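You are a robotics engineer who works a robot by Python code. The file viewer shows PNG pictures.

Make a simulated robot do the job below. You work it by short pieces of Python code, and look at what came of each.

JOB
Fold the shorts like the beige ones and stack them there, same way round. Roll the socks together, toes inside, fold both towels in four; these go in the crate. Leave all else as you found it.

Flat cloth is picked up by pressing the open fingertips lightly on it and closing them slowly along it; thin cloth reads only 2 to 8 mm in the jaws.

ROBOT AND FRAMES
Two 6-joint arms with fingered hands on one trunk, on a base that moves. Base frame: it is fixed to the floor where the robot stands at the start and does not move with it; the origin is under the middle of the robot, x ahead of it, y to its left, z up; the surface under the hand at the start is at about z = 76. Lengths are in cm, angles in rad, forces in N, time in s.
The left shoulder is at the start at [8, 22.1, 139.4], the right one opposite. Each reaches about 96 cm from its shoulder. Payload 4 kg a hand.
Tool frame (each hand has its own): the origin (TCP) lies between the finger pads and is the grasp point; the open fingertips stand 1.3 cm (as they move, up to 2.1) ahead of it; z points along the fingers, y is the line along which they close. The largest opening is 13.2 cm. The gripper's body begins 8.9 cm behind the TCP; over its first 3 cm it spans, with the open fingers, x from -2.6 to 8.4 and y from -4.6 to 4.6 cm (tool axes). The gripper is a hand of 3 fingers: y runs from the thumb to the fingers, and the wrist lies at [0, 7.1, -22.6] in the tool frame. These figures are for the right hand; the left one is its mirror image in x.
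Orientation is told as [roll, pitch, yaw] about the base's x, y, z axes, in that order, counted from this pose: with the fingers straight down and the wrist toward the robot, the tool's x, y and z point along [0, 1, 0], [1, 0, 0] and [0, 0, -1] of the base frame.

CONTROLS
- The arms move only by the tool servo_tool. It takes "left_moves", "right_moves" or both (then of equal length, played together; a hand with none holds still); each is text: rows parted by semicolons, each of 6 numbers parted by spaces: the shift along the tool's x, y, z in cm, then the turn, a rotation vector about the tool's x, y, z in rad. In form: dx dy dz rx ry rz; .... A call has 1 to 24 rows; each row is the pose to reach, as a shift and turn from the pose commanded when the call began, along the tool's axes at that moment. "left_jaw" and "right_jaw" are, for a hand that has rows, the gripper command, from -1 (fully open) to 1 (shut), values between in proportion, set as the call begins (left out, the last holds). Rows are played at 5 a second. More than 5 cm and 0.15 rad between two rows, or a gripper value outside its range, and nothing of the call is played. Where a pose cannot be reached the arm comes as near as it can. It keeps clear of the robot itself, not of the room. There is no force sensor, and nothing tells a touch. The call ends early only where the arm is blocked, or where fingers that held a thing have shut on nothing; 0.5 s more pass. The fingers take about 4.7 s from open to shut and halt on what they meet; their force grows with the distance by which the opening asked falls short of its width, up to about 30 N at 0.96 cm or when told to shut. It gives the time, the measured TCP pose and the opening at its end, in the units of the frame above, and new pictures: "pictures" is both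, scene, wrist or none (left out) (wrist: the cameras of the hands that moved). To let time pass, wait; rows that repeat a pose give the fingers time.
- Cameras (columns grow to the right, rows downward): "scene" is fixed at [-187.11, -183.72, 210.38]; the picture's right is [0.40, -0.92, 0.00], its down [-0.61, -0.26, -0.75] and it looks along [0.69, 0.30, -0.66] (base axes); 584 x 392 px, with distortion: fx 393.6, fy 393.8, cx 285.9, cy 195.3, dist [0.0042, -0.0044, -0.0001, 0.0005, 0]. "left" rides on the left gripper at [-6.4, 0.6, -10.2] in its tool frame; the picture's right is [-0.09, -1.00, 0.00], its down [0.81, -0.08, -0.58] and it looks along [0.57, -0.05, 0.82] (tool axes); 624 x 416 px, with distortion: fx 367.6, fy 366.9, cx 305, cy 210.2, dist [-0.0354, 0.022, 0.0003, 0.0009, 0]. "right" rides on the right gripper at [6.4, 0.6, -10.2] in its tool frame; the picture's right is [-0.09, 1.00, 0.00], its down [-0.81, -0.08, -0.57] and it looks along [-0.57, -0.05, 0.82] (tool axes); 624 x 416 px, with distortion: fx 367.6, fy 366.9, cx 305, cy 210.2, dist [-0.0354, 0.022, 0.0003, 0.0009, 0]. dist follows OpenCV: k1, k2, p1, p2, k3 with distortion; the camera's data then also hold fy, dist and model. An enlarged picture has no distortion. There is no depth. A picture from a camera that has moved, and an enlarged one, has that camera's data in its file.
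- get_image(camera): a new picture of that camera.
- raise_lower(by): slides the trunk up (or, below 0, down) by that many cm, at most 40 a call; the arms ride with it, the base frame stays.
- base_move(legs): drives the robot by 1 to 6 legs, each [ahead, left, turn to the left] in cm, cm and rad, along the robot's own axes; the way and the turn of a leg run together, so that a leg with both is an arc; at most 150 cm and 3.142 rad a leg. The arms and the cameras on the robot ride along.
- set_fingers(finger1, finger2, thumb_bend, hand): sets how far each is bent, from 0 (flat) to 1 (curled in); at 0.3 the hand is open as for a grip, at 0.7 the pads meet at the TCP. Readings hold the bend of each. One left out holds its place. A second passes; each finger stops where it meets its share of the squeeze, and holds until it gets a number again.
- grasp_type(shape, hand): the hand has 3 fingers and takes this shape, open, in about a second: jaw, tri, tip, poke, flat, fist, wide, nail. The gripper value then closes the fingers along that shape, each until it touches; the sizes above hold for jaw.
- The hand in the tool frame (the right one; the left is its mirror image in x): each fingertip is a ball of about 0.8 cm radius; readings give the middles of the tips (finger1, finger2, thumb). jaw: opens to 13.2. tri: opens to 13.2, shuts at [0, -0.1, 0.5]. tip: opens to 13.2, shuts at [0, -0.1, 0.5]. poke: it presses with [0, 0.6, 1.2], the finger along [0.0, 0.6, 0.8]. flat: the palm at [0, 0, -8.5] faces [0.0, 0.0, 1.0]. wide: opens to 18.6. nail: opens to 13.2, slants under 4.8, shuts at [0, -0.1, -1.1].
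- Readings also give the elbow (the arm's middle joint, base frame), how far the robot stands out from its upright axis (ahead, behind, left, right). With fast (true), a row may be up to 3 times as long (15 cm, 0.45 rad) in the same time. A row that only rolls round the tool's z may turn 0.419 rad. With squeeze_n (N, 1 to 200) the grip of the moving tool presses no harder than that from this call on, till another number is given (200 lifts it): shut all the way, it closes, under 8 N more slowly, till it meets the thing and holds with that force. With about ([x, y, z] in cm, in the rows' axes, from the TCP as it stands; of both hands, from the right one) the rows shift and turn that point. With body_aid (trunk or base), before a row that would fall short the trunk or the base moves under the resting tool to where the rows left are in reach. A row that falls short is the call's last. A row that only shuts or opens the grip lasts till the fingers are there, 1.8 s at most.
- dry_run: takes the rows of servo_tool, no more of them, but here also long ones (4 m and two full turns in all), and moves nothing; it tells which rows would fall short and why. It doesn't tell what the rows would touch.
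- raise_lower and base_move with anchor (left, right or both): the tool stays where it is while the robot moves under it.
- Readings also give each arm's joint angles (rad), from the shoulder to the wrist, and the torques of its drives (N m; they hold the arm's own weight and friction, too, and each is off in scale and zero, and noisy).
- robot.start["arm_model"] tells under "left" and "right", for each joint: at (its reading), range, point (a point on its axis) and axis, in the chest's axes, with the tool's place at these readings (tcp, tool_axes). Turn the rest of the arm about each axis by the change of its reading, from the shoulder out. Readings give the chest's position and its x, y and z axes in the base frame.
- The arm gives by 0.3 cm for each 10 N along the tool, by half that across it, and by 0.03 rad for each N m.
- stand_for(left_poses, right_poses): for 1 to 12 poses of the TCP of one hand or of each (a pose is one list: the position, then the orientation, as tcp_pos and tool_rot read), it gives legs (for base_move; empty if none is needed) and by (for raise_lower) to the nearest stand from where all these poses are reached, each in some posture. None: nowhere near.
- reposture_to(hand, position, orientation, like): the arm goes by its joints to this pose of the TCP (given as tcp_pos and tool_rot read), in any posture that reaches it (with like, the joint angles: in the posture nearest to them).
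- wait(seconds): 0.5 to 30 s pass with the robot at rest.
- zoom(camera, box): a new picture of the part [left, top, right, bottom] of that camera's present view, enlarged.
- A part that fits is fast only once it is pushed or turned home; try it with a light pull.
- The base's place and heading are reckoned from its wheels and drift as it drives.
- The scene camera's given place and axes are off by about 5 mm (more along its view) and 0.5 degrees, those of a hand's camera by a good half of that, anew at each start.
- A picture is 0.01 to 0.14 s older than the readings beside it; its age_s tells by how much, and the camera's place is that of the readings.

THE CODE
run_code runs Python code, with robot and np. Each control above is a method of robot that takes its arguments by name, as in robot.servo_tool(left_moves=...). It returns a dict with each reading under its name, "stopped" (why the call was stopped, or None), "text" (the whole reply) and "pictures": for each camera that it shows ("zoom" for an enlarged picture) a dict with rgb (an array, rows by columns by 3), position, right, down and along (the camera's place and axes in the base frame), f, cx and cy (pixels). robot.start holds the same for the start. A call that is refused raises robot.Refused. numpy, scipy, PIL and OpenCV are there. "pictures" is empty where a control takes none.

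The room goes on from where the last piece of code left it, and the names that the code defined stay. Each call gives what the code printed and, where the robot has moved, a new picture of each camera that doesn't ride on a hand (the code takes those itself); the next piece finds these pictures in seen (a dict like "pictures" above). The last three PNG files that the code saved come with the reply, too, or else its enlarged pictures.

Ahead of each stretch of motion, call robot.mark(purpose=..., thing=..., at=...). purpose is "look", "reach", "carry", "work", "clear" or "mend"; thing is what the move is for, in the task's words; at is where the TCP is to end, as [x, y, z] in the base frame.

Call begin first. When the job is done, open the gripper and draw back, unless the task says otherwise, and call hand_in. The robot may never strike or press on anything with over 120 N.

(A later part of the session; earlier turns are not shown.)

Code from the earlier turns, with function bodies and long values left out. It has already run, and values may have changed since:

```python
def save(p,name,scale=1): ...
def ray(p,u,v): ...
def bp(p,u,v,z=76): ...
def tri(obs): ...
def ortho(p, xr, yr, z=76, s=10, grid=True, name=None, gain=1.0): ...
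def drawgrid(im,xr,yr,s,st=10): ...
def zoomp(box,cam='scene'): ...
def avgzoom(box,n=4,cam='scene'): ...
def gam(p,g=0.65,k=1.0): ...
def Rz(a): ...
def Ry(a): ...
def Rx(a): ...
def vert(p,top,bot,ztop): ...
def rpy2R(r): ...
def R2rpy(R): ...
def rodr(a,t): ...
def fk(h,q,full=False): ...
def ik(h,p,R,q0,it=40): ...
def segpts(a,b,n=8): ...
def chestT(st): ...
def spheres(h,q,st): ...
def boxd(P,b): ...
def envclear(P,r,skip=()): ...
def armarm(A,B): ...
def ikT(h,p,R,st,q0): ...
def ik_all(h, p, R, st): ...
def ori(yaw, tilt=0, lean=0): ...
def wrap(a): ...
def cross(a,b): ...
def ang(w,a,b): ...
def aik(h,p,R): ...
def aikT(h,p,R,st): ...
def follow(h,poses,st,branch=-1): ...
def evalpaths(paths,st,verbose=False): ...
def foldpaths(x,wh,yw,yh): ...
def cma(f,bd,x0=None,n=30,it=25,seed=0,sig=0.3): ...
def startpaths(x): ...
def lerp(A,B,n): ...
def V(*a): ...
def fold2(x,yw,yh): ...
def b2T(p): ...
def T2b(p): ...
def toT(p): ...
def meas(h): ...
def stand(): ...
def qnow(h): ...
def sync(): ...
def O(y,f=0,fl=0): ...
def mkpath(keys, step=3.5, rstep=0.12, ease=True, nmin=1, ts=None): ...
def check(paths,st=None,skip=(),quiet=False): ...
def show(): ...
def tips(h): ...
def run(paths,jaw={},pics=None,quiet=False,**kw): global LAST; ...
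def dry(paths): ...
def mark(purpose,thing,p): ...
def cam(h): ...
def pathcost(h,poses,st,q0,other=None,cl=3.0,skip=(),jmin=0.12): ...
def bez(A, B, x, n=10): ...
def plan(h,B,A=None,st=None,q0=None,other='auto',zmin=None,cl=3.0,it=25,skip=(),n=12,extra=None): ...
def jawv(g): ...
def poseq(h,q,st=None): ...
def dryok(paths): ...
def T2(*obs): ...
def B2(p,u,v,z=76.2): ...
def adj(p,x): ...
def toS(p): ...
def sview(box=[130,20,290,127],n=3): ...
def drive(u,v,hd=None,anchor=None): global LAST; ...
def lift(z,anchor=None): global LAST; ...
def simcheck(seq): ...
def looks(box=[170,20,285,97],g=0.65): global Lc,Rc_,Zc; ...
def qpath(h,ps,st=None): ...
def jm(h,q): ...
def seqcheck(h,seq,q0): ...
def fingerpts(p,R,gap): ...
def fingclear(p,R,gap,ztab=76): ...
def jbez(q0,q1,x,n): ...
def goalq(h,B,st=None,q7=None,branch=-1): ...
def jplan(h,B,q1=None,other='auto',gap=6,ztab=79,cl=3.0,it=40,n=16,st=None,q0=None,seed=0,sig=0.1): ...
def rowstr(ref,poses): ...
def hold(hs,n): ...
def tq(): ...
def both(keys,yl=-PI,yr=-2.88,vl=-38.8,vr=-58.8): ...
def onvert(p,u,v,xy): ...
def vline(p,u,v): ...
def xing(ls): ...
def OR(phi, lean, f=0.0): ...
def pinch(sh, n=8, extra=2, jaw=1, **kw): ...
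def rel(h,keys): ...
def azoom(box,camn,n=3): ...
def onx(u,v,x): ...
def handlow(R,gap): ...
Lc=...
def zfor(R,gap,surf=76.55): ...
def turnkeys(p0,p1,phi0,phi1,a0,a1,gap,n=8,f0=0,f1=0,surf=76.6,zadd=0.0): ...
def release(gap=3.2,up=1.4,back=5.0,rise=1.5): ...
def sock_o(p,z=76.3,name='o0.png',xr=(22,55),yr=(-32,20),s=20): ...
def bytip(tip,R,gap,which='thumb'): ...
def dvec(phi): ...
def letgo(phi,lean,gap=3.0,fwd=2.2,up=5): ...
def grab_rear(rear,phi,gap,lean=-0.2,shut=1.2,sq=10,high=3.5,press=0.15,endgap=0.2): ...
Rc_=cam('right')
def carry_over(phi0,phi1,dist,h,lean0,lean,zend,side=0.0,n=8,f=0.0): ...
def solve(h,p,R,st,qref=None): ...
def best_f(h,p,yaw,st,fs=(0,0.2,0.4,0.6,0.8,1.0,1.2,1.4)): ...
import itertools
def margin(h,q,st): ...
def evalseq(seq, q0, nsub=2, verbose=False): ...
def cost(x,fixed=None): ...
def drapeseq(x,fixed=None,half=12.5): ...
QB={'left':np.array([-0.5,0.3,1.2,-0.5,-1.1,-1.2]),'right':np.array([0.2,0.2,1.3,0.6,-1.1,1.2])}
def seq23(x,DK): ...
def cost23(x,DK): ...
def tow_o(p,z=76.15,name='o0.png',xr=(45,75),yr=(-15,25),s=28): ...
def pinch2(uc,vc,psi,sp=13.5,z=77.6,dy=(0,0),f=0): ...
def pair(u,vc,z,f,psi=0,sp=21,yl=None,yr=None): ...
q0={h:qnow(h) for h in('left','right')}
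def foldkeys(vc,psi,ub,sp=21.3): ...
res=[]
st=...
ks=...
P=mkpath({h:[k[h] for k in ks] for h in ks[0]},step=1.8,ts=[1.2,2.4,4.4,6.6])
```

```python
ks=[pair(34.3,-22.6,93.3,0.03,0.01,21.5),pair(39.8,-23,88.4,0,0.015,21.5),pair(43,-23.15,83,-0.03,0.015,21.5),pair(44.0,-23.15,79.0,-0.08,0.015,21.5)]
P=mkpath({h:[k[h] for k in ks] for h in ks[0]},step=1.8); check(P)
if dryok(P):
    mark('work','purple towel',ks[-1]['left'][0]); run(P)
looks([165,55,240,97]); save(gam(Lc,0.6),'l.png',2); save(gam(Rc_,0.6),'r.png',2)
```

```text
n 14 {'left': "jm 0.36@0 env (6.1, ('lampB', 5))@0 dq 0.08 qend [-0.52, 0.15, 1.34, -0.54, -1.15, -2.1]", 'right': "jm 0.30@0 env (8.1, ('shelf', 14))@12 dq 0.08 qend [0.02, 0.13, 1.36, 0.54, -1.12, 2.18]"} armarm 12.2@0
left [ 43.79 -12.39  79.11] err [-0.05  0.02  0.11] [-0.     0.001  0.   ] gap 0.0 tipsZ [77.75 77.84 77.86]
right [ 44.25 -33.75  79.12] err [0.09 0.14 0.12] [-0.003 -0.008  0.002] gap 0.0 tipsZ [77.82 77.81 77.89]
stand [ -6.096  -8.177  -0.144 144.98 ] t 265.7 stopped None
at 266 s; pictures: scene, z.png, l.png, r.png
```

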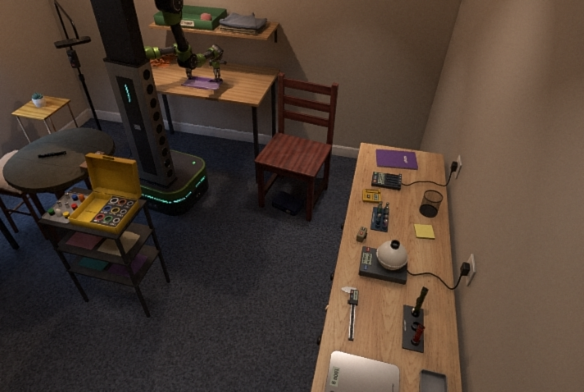

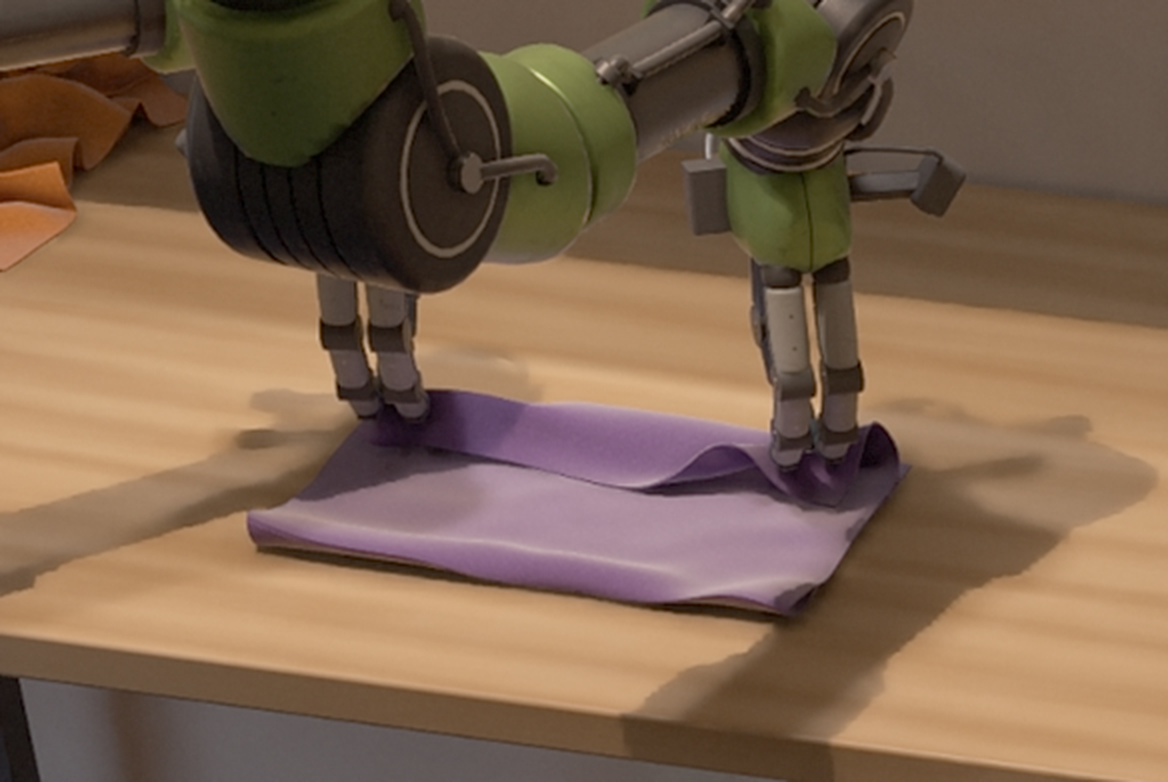

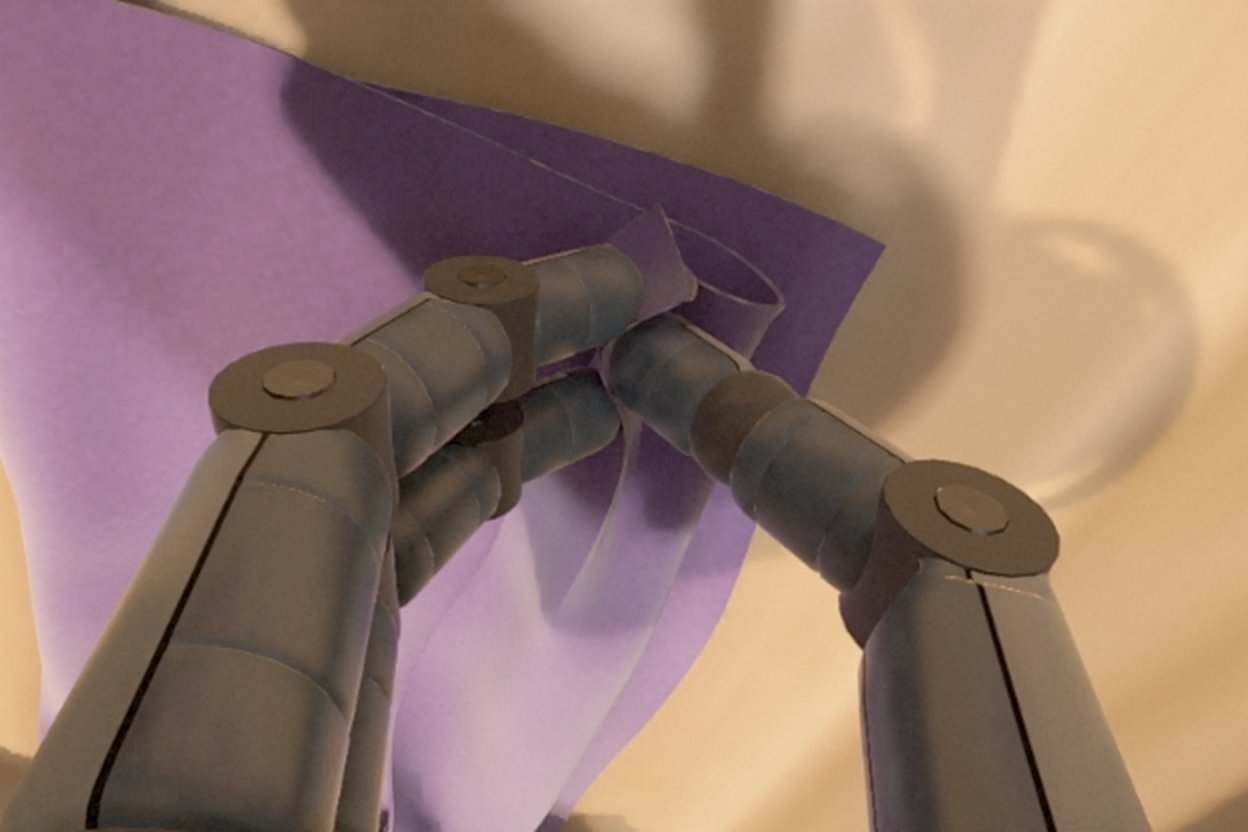

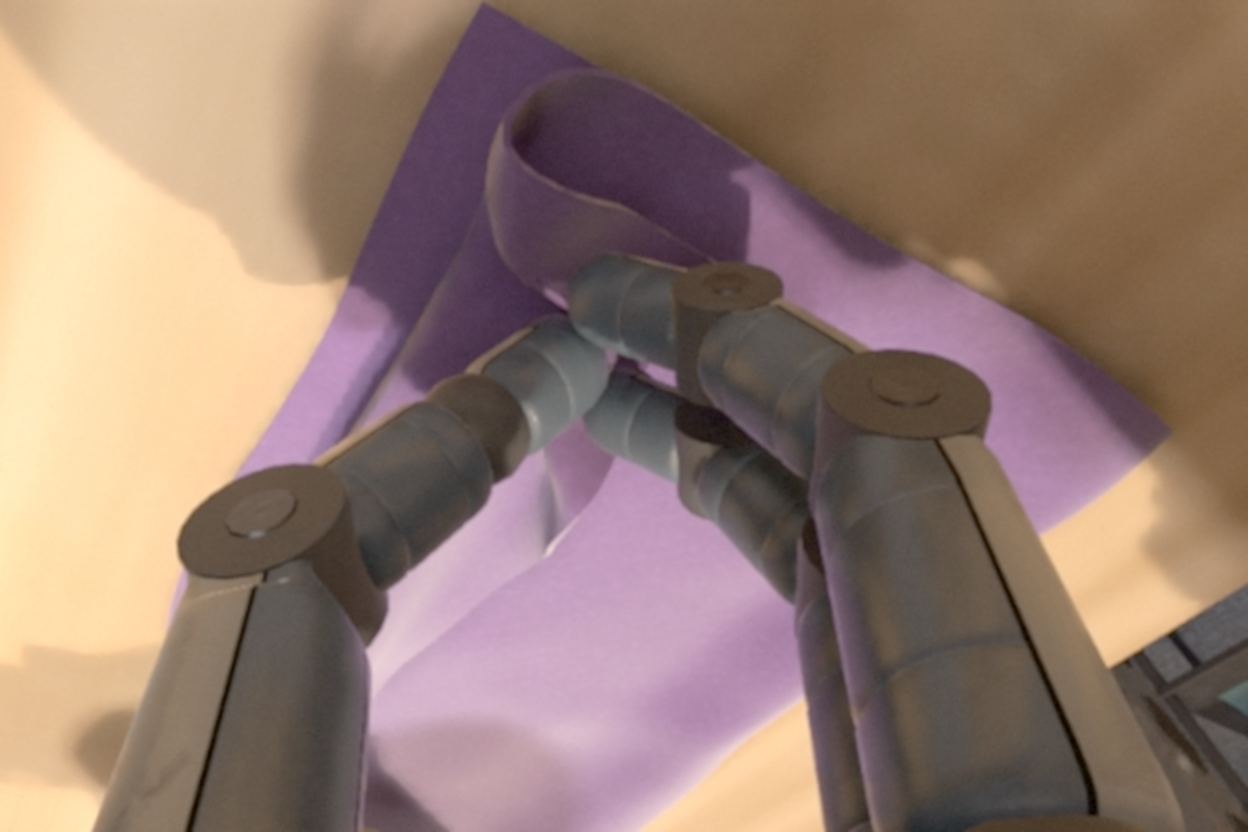

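```python
print('bottom corners',B2(Lc,885,246,76.15),B2(Rc_,485,3,76.15))
print('fold R',B2(Rc_,1170,430,76.8),B2(Rc_,800,695,77),B2(Rc_,650,825,77),'fold L',B2(Lc,0,460,77.2),B2(Lc,40,700,77.2))
print('scene fold',B2(Zc,257,547,76.1),B2(Zc,790,612,76.1),B2(Zc,500,585,76.1))
print('curl L',B2(Lc,783,305,77.4),'curl R',B2(Rc_,500,130,78), T2((Rc_,505,135),(Zc,880,425)))
c=sview([205,70,230,92],5); save(gam(c,0.55),'c.png',2)
tow_o(Rc_,76.5,name='o1.png',xr=(24,54),yr=(-42,-5),s=26); tow_o(Lc,76.5,name='o0.png',xr=(24,54),yr=(-42,-5),s=26)
```

```text
bottom corners [47.8 -9.5 76.2] [ 48.5 -37.2  76.2]
fold R [ 31.6 -37.9  76.8] [ 32.4 -26.1  77. ] [ 31.7 -17.2  77. ] fold L [ 31.6 -20.7  77.2] [ 31.5 -30.5  77.2]
scene fold [ 32.  -10.5  76.1] [ 32.8 -37.2  76.1] [ 31.6 -23.1  76.1]
curl L [ 46.2 -10.8  77.4] curl R [ 47.5 -36.2  78. ] (array([ 47.46, -36.23,  78.59]), [0.07, 0.07])
at 266 s; pictures: c.png, o1.png, o0.png
```

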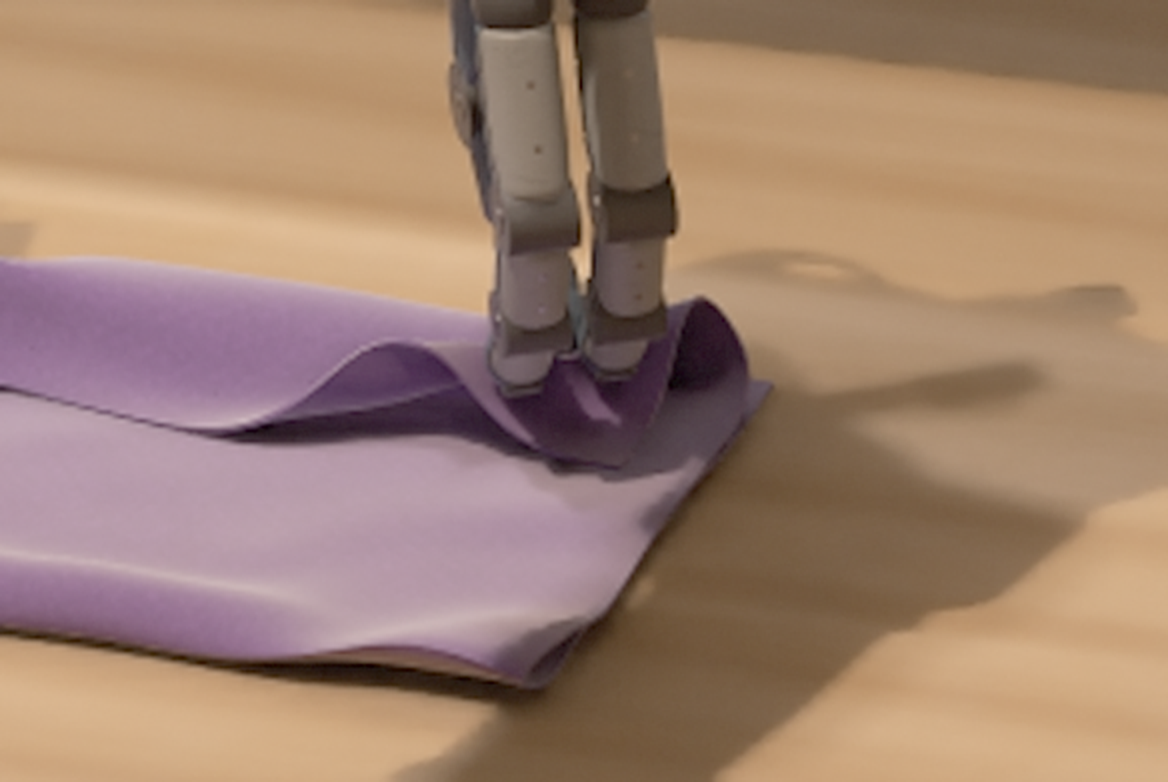

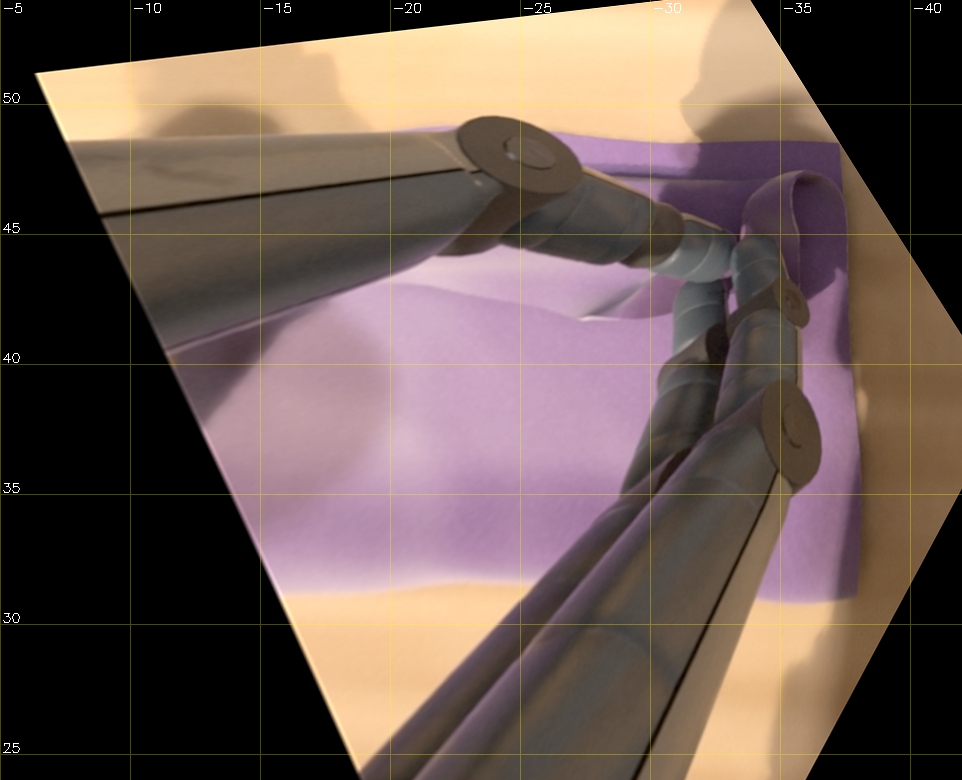

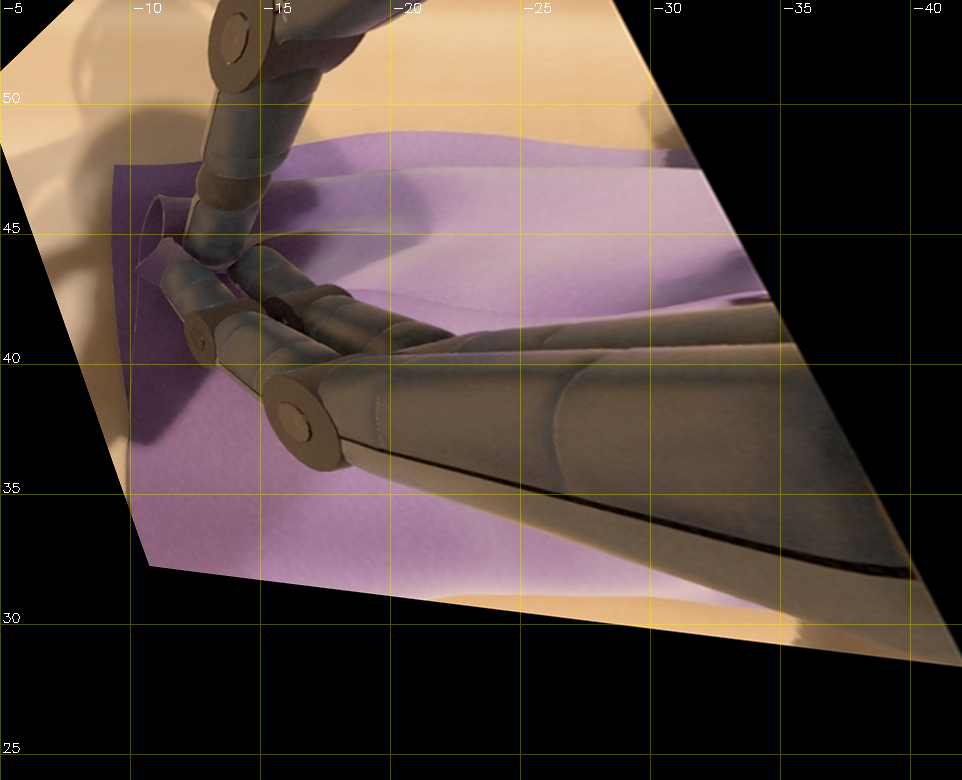

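```python
ks=[pair(42.5,-23.15,84.5,-0.03,0.015,21.5),pair(39,-23.1,90,0,0.015,21.5),pair(34,-23.1,94.6,0.03,0.01,21.5),pair(28.6,-23.1,95.2,0.03,0.0,21.5),pair(28.3,-23.1,93.8,0.03,0.0,21.5)]
P=mkpath({h:[k[h] for k in ks] for h in ks[0]},step=2.0); check(P)
if dryok(P):
    mark('mend','purple towel',ks[-1]['left'][0]); run(P)
looks([165,50,240,100]); tow_o(Lc,76.5,name='o0.png',xr=(20,54),yr=(-42,-5),s=24); tow_o(Rc_,76.5,name='o1.png',xr=(20,54),yr=(-42,-5),s=24)
```

```text
n 15 {'left': "jm 0.32@13 env (5.9, ('lampB', 5))@14 dq 0.08 qend [-0.9, -0.17, 2.1, -0.69, -1.66, -2.02]", 'right': "jm 0.21@14 env (8.0, ('shelf', 14))@0 dq 0.08 qend [0.15, -0.35, 2.26, 0.56, -1.45, 2.24]"} armarm 12.3@5
left [ 28.26 -12.31  93.89] err [-0.04  0.04  0.09] [-0.005 -0.    -0.001] gap 0.0 tipsZ [92.46 92.6  92.72]
right [ 28.27 -33.77  93.85] err [-0.03  0.08  0.05] [-0.002 -0.005 -0.   ] gap 0.0 tipsZ [92.6  92.44 92.68]
stand [ -6.32   -8.123  -0.144 144.99 ] t 269.2 stopped None
at 270 s; pictures: scene, z.png, o0.png, o1.png
```

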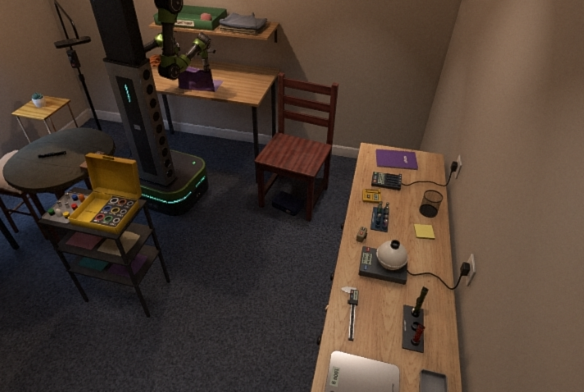

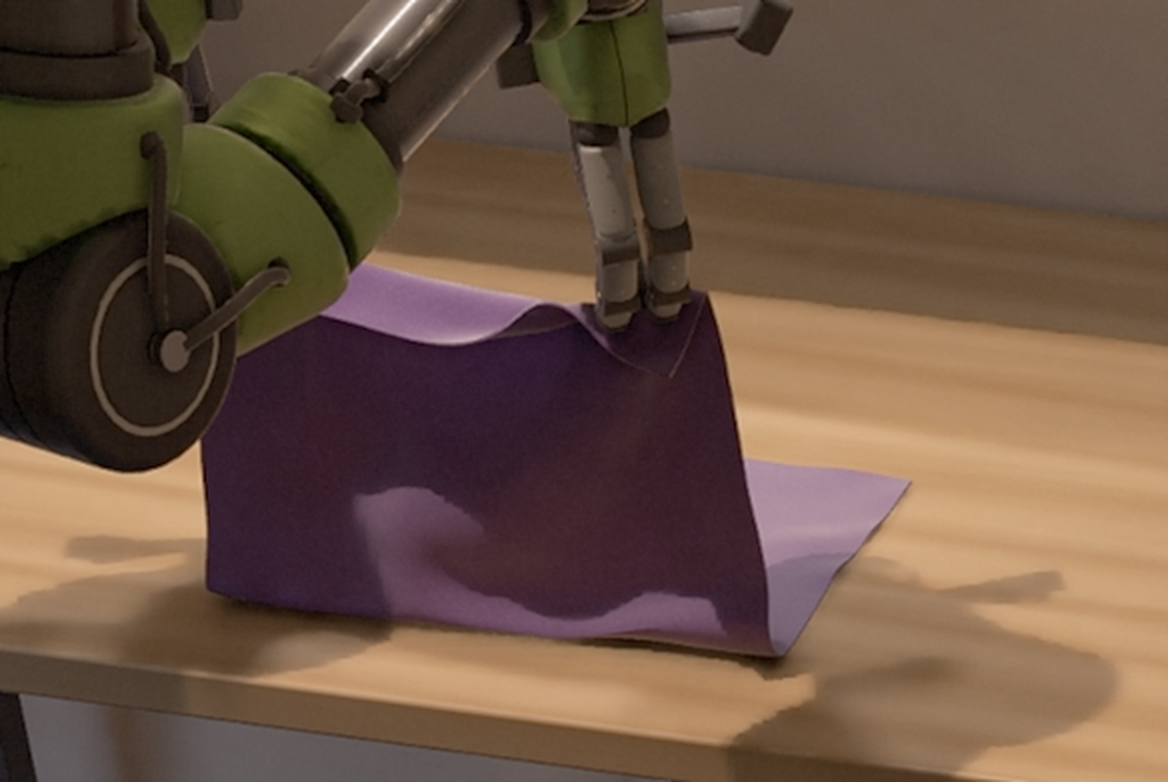

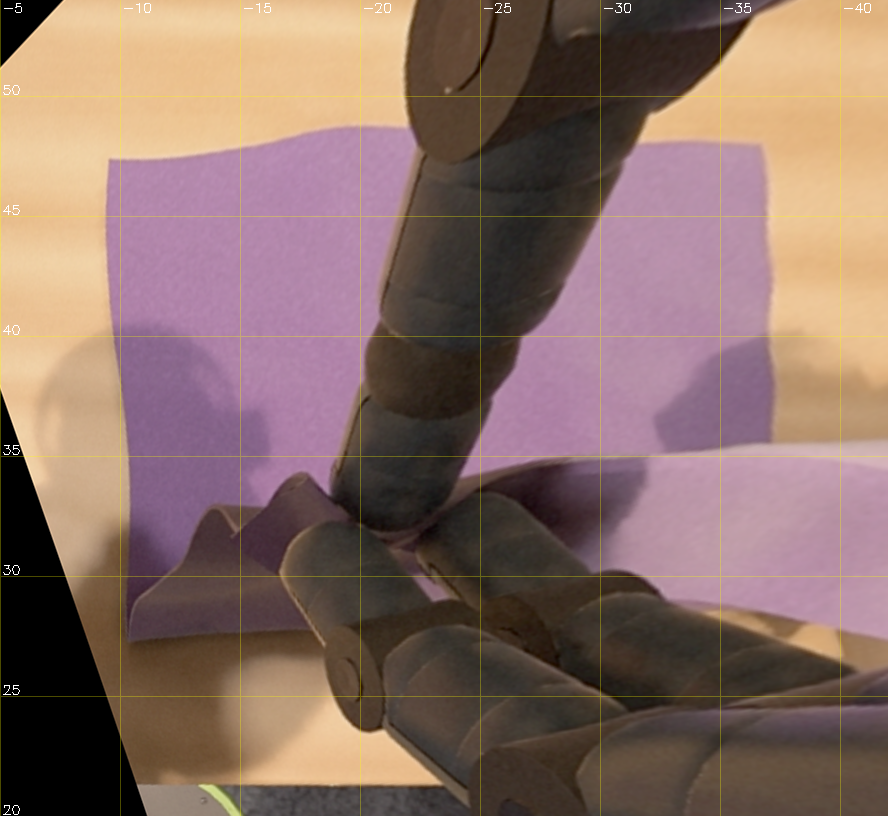

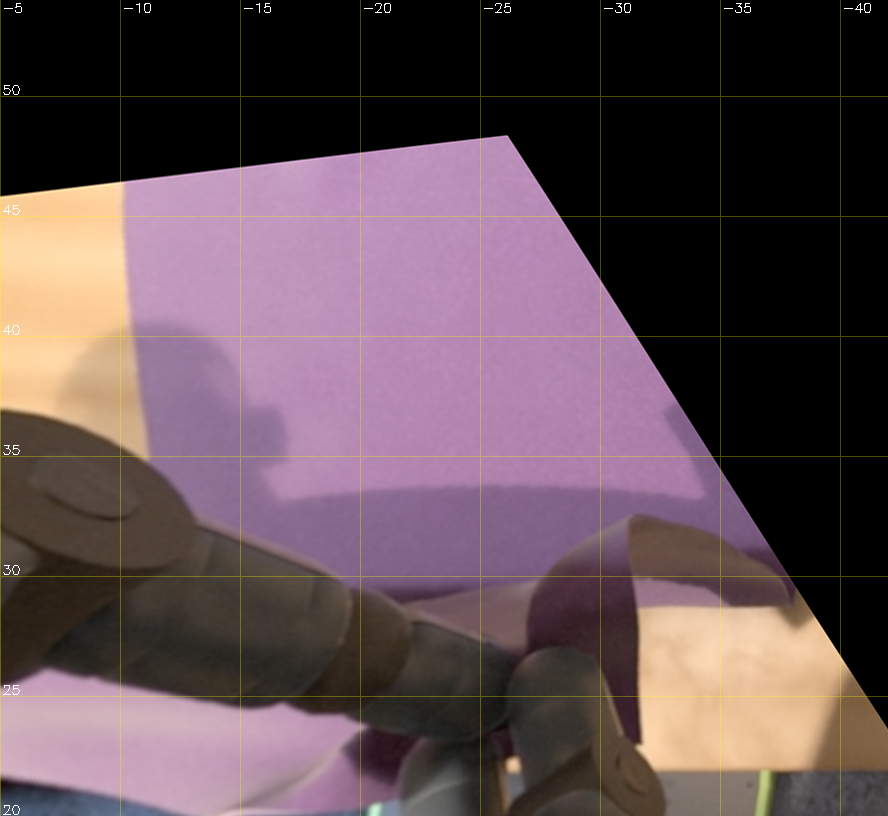

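```python
ks=[pair(30.8,-23.1,91.6,-0.03,0.015,21.5),pair(34.3,-23.1,87.6,-0.15,0.02,21.5),pair(37.3,-23.1,82.6,-0.32,0.02,21.5)]
P=mkpath({h:[k[h] for k in ks] for h in ks[0]},step=1.8); check(P)
if dryok(P):
    mark('work','purple towel',ks[-1]['left'][0]); run(P)
looks([165,55,235,100]); tow_o(Lc,76.8,name='o0.png',xr=(20,54),yr=(-42,-5),s=24); tow_o(Rc_,76.8,name='o1.png',xr=(20,54),yr=(-42,-5),s=24)
```

```text
n 9 {'left': "jm 0.37@0 env (6.3, ('lampB', 5))@0 dq 0.08 qend [-0.54, 0.11, 1.51, -0.35, -1.44, -2.23]", 'right': "jm 0.30@0 env (7.6, ('shelf', 14))@8 dq 0.10 qend [0.03, 0.08, 1.53, 0.45, -1.44, 2.36]"} armarm 12.3@3
left [ 37.08 -12.33  82.73] err [-0.01  0.02  0.13] [-0.005 -0.003 -0.001] gap 0.0 tipsZ [81.54 81.52 81.31]
right [ 37.6  -33.73  82.67] err [0.08 0.12 0.07] [ 0.003 -0.004  0.001] gap 0.0 tipsZ [81.29 81.61 81.32]
stand [ -6.114  -8.164  -0.144 144.99 ] t 272.3 stopped None
at 272 s; pictures: scene, z.png, o0.png, o1.png
```

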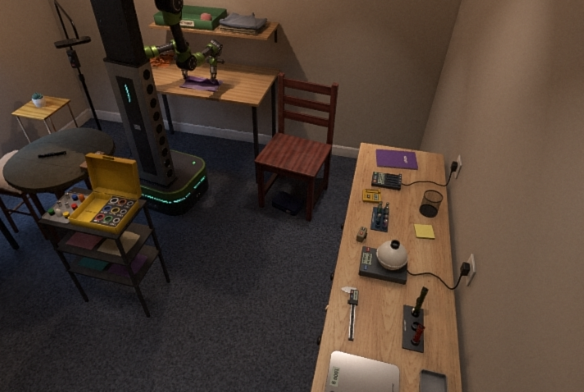

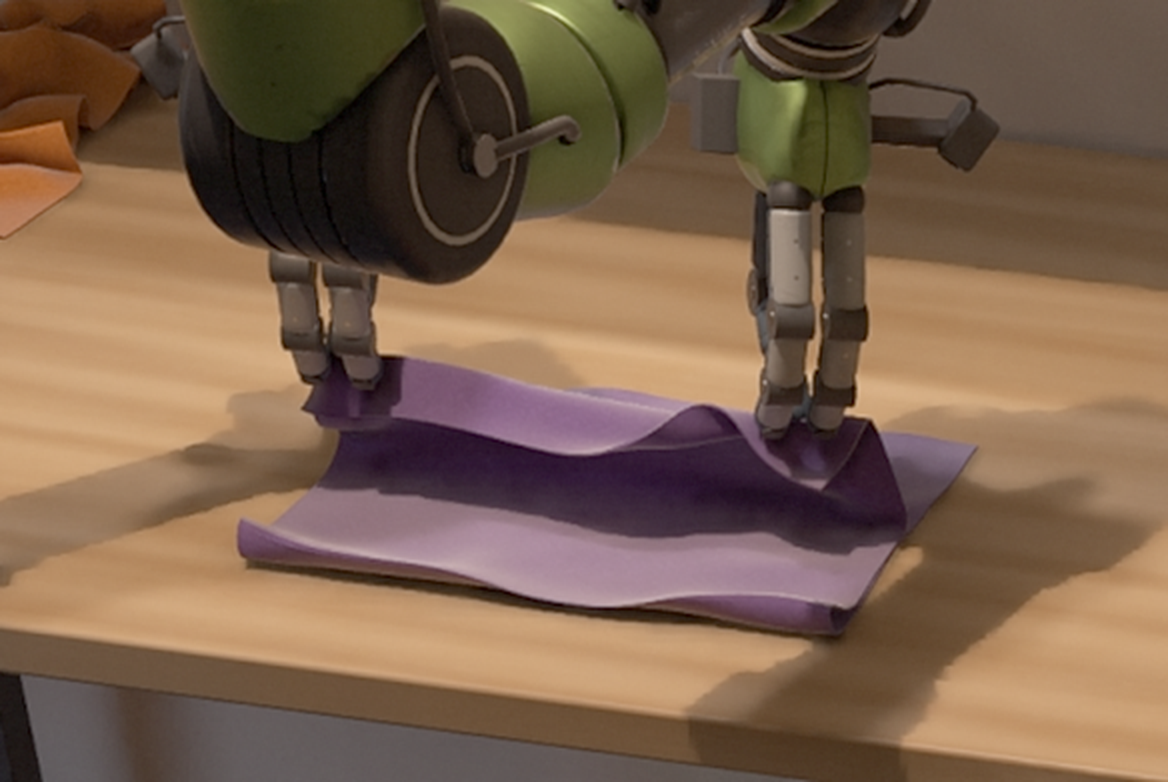

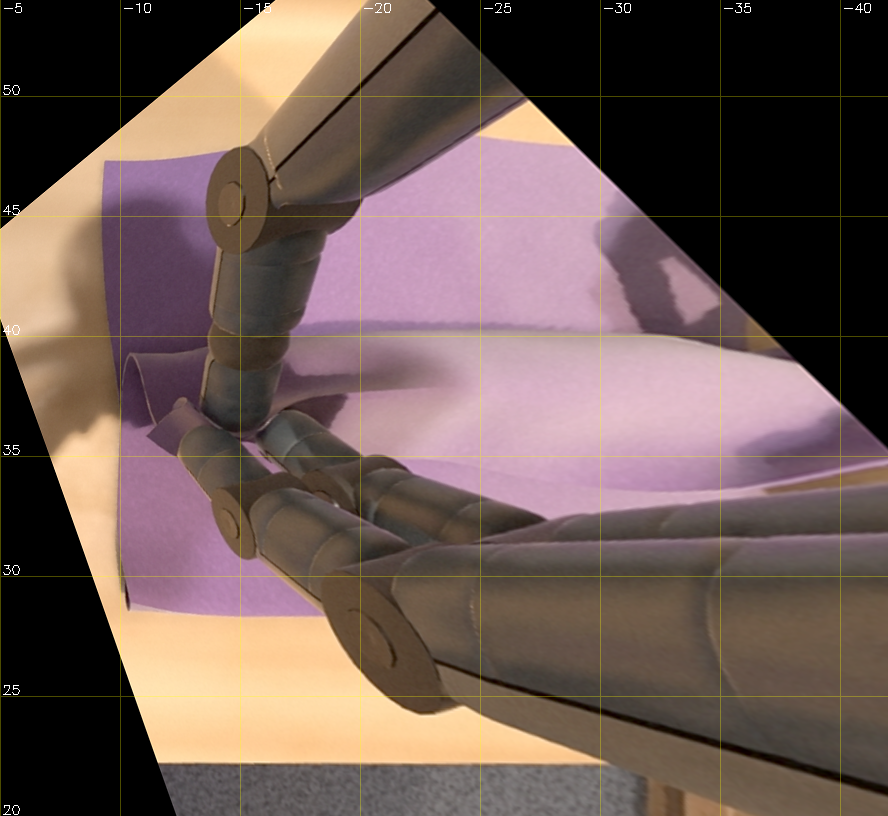

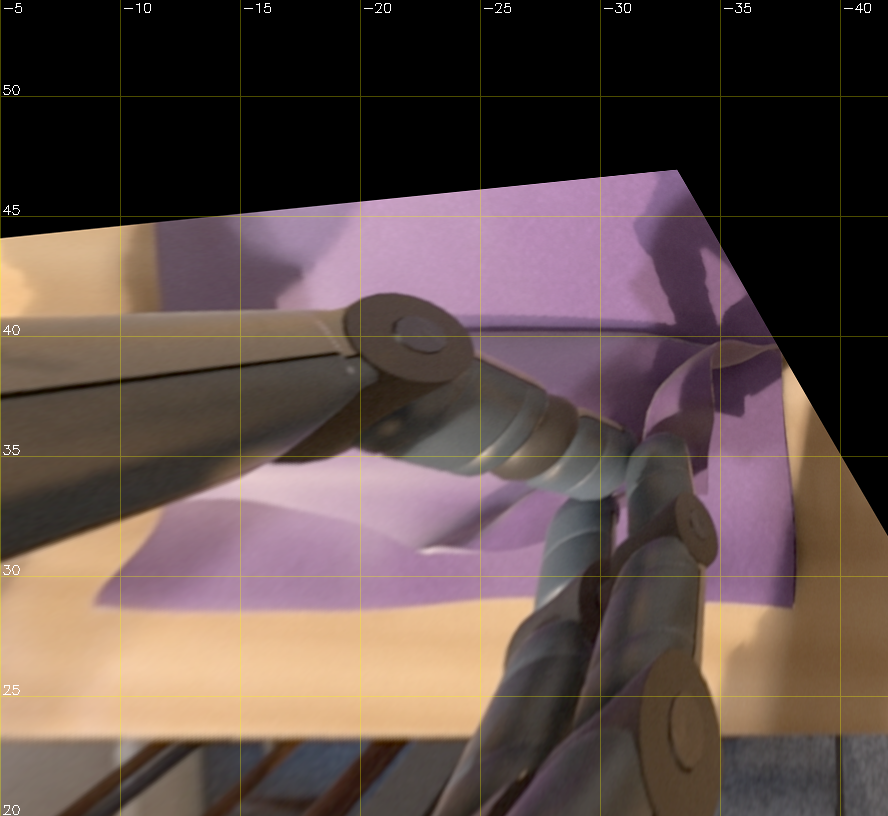

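```python
ks=[pair(37.9,-23.1,82.5,-0.33,0.02,21.5),pair(40,-23.1,82.3,-0.28,0.02,21.5),pair(45,-23.1,82.6,-0.12,0.02,21.5)]
P=mkpath({h:[k[h] for k in ks] for h in ks[0]},step=1.3,ts=[3,6,10],ease=False,nmin=10); check(P)
if dryok(P):
    mark('clear','purple towel',ks[-1]['left'][0]); run(P,jaw={'left':jawv(5),'right':jawv(5)})
looks([165,55,235,100]); tow_o(Lc,76.5,name='o0.png',xr=(20,54),yr=(-42,-5),s=24); tow_o(Rc_,76.5,name='o1.png',xr=(20,54),yr=(-42,-5),s=24)
```

```text
n 10 {'left': "jm 0.56@0 env (6.2, ('shelf', 14))@9 dq 0.04 qend [-0.5, 0.17, 1.43, -0.48, -1.26, -2.2]", 'right': "jm 0.56@0 env (4.7, ('shelf', 14))@9 dq 0.04 qend [0.02, 0.16, 1.43, 0.5, -1.24, 2.27]"} armarm 12.3@9
left [ 44.84 -12.36  82.72] err [ 0.06 -0.01  0.12] [-0.    -0.002 -0.003] gap 4.97 tipsZ [81.82 81.65 81.12]
right [ 45.3  -33.75  82.72] err [0.08 0.1  0.12] [-0.     0.002 -0.001] gap 4.99 tipsZ [81.67 81.75 81.26]
stand [ -6.075  -8.17   -0.144 144.98 ] t 274.9 stopped None
at 275 s; pictures: scene, z.png, o0.png, o1.png
```

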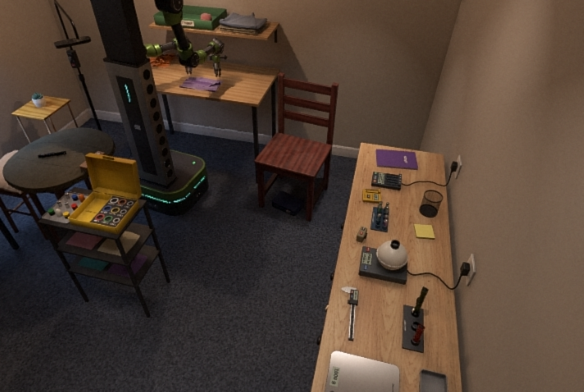

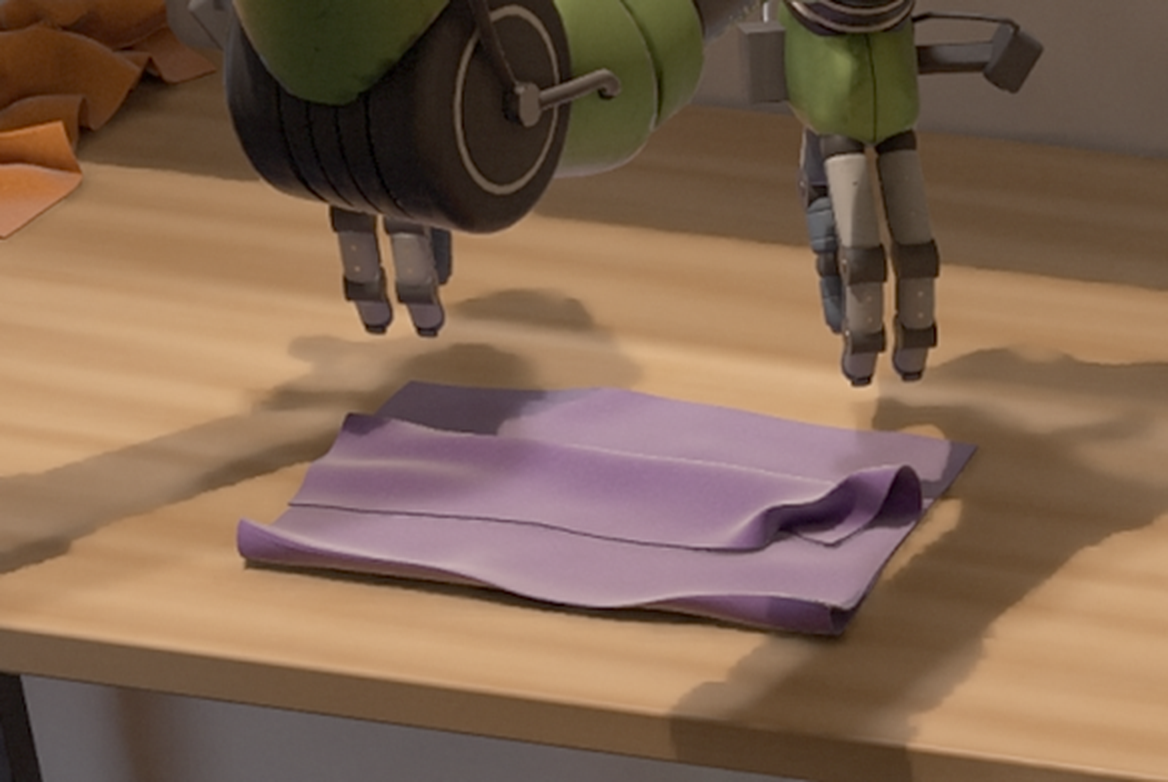

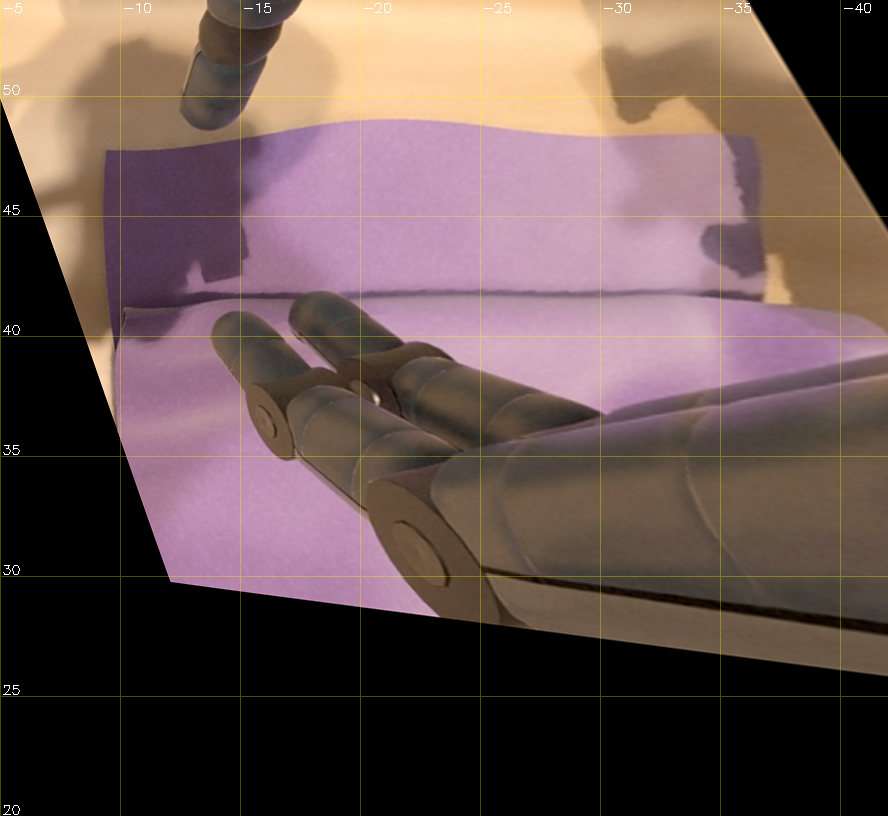

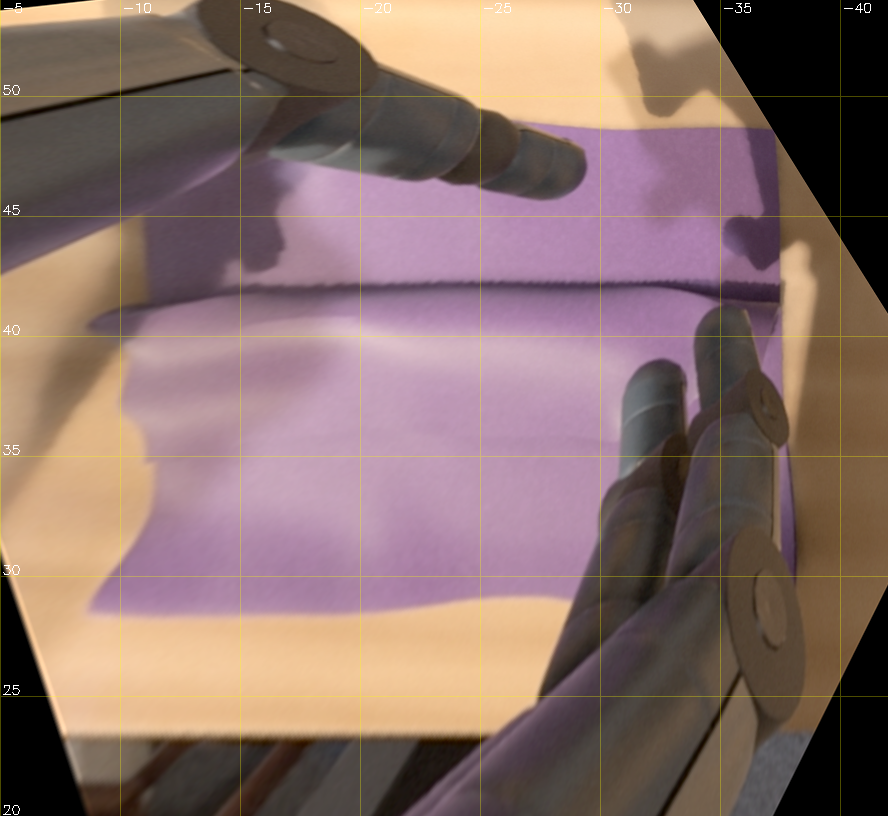

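```python
def tipzs(R,gap):
    g=gap/2+0.8; F=np.array([[1.2,g,0.5],[-1.2,g,0.5],[0,-g,0.42]]); return (F@R.T)
RLs,RRs=O(-3.05,0.2),O(-2.95,0.2)
print(tipzs(RLs,5).round(2),tipzs(RRs,5).round(2))
def byf(u,v,zb,R,gap=5):
    F=tipzs(R,gap)[:2]; return (V(u-F[:,0].mean(),v-F[:,1].mean(),zb+0.8-F[:,2].min()-0.1),R)
K={'left':[byf(37.5,-13.6,80.0,O(-3.0,0.1)),byf(35.8,-14,77.5,RLs),byf(37,-14,77.05,RLs),byf(43.5,-14,77.05,RLs)],
   'right':[byf(37.5,-33.2,80.3,O(-2.8,0.1)),byf(35.3,-32.6,77.5,RRs),byf(36.5,-32.6,77.05,RRs),byf(43.5,-32.6,77.05,RRs)]}
P=mkpath(K,step=1.3); check(P)
if dryok(P):
    mark('mend','purple towel',K['left'][-1][0]); run(P)
looks([165,55,235,100]); save(gam(Lc,0.6),'l.png',2); save(gam(Rc_,0.6),'r.png',2)
```

```text
[[-3.01 -1.5  -1.12]
 [-3.23  0.89 -1.16]
 [ 3.3   0.3   0.24]] [[-2.85 -1.81 -1.09]
 [-3.3   0.55 -1.18]
 [ 3.26  0.63  0.23]]
n 15 {'left': "jm 0.77@0 env (7.4, ('lampB', 1))@6 dq 0.07 qend [-0.59, 0.08, 1.35, -0.8, -0.9, -1.97]", 'right': "jm 0.30@14 env (6.3, ('shelf', 14))@0 dq 0.11 qend [-0.09, -0.02, 1.47, 0.3, -0.59, 2.7]"} armarm 9.1@14
left [ 46.59 -13.69  79.02] err [-0.03  0.01  0.11] [ 0.002  0.002 -0.002] gap 4.97 tipsZ [77.04 76.99 78.46]
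right [ 46.63 -31.81  79.01] err [0.06 0.16 0.08] [ 0.001 -0.001  0.003] gap 4.99 tipsZ [77.14 76.96 78.53]
stand [ -6.152  -8.148  -0.144 144.98 ] t 278.4 stopped None
at 278 s; pictures: scene, z.png, l.png, r.png
```

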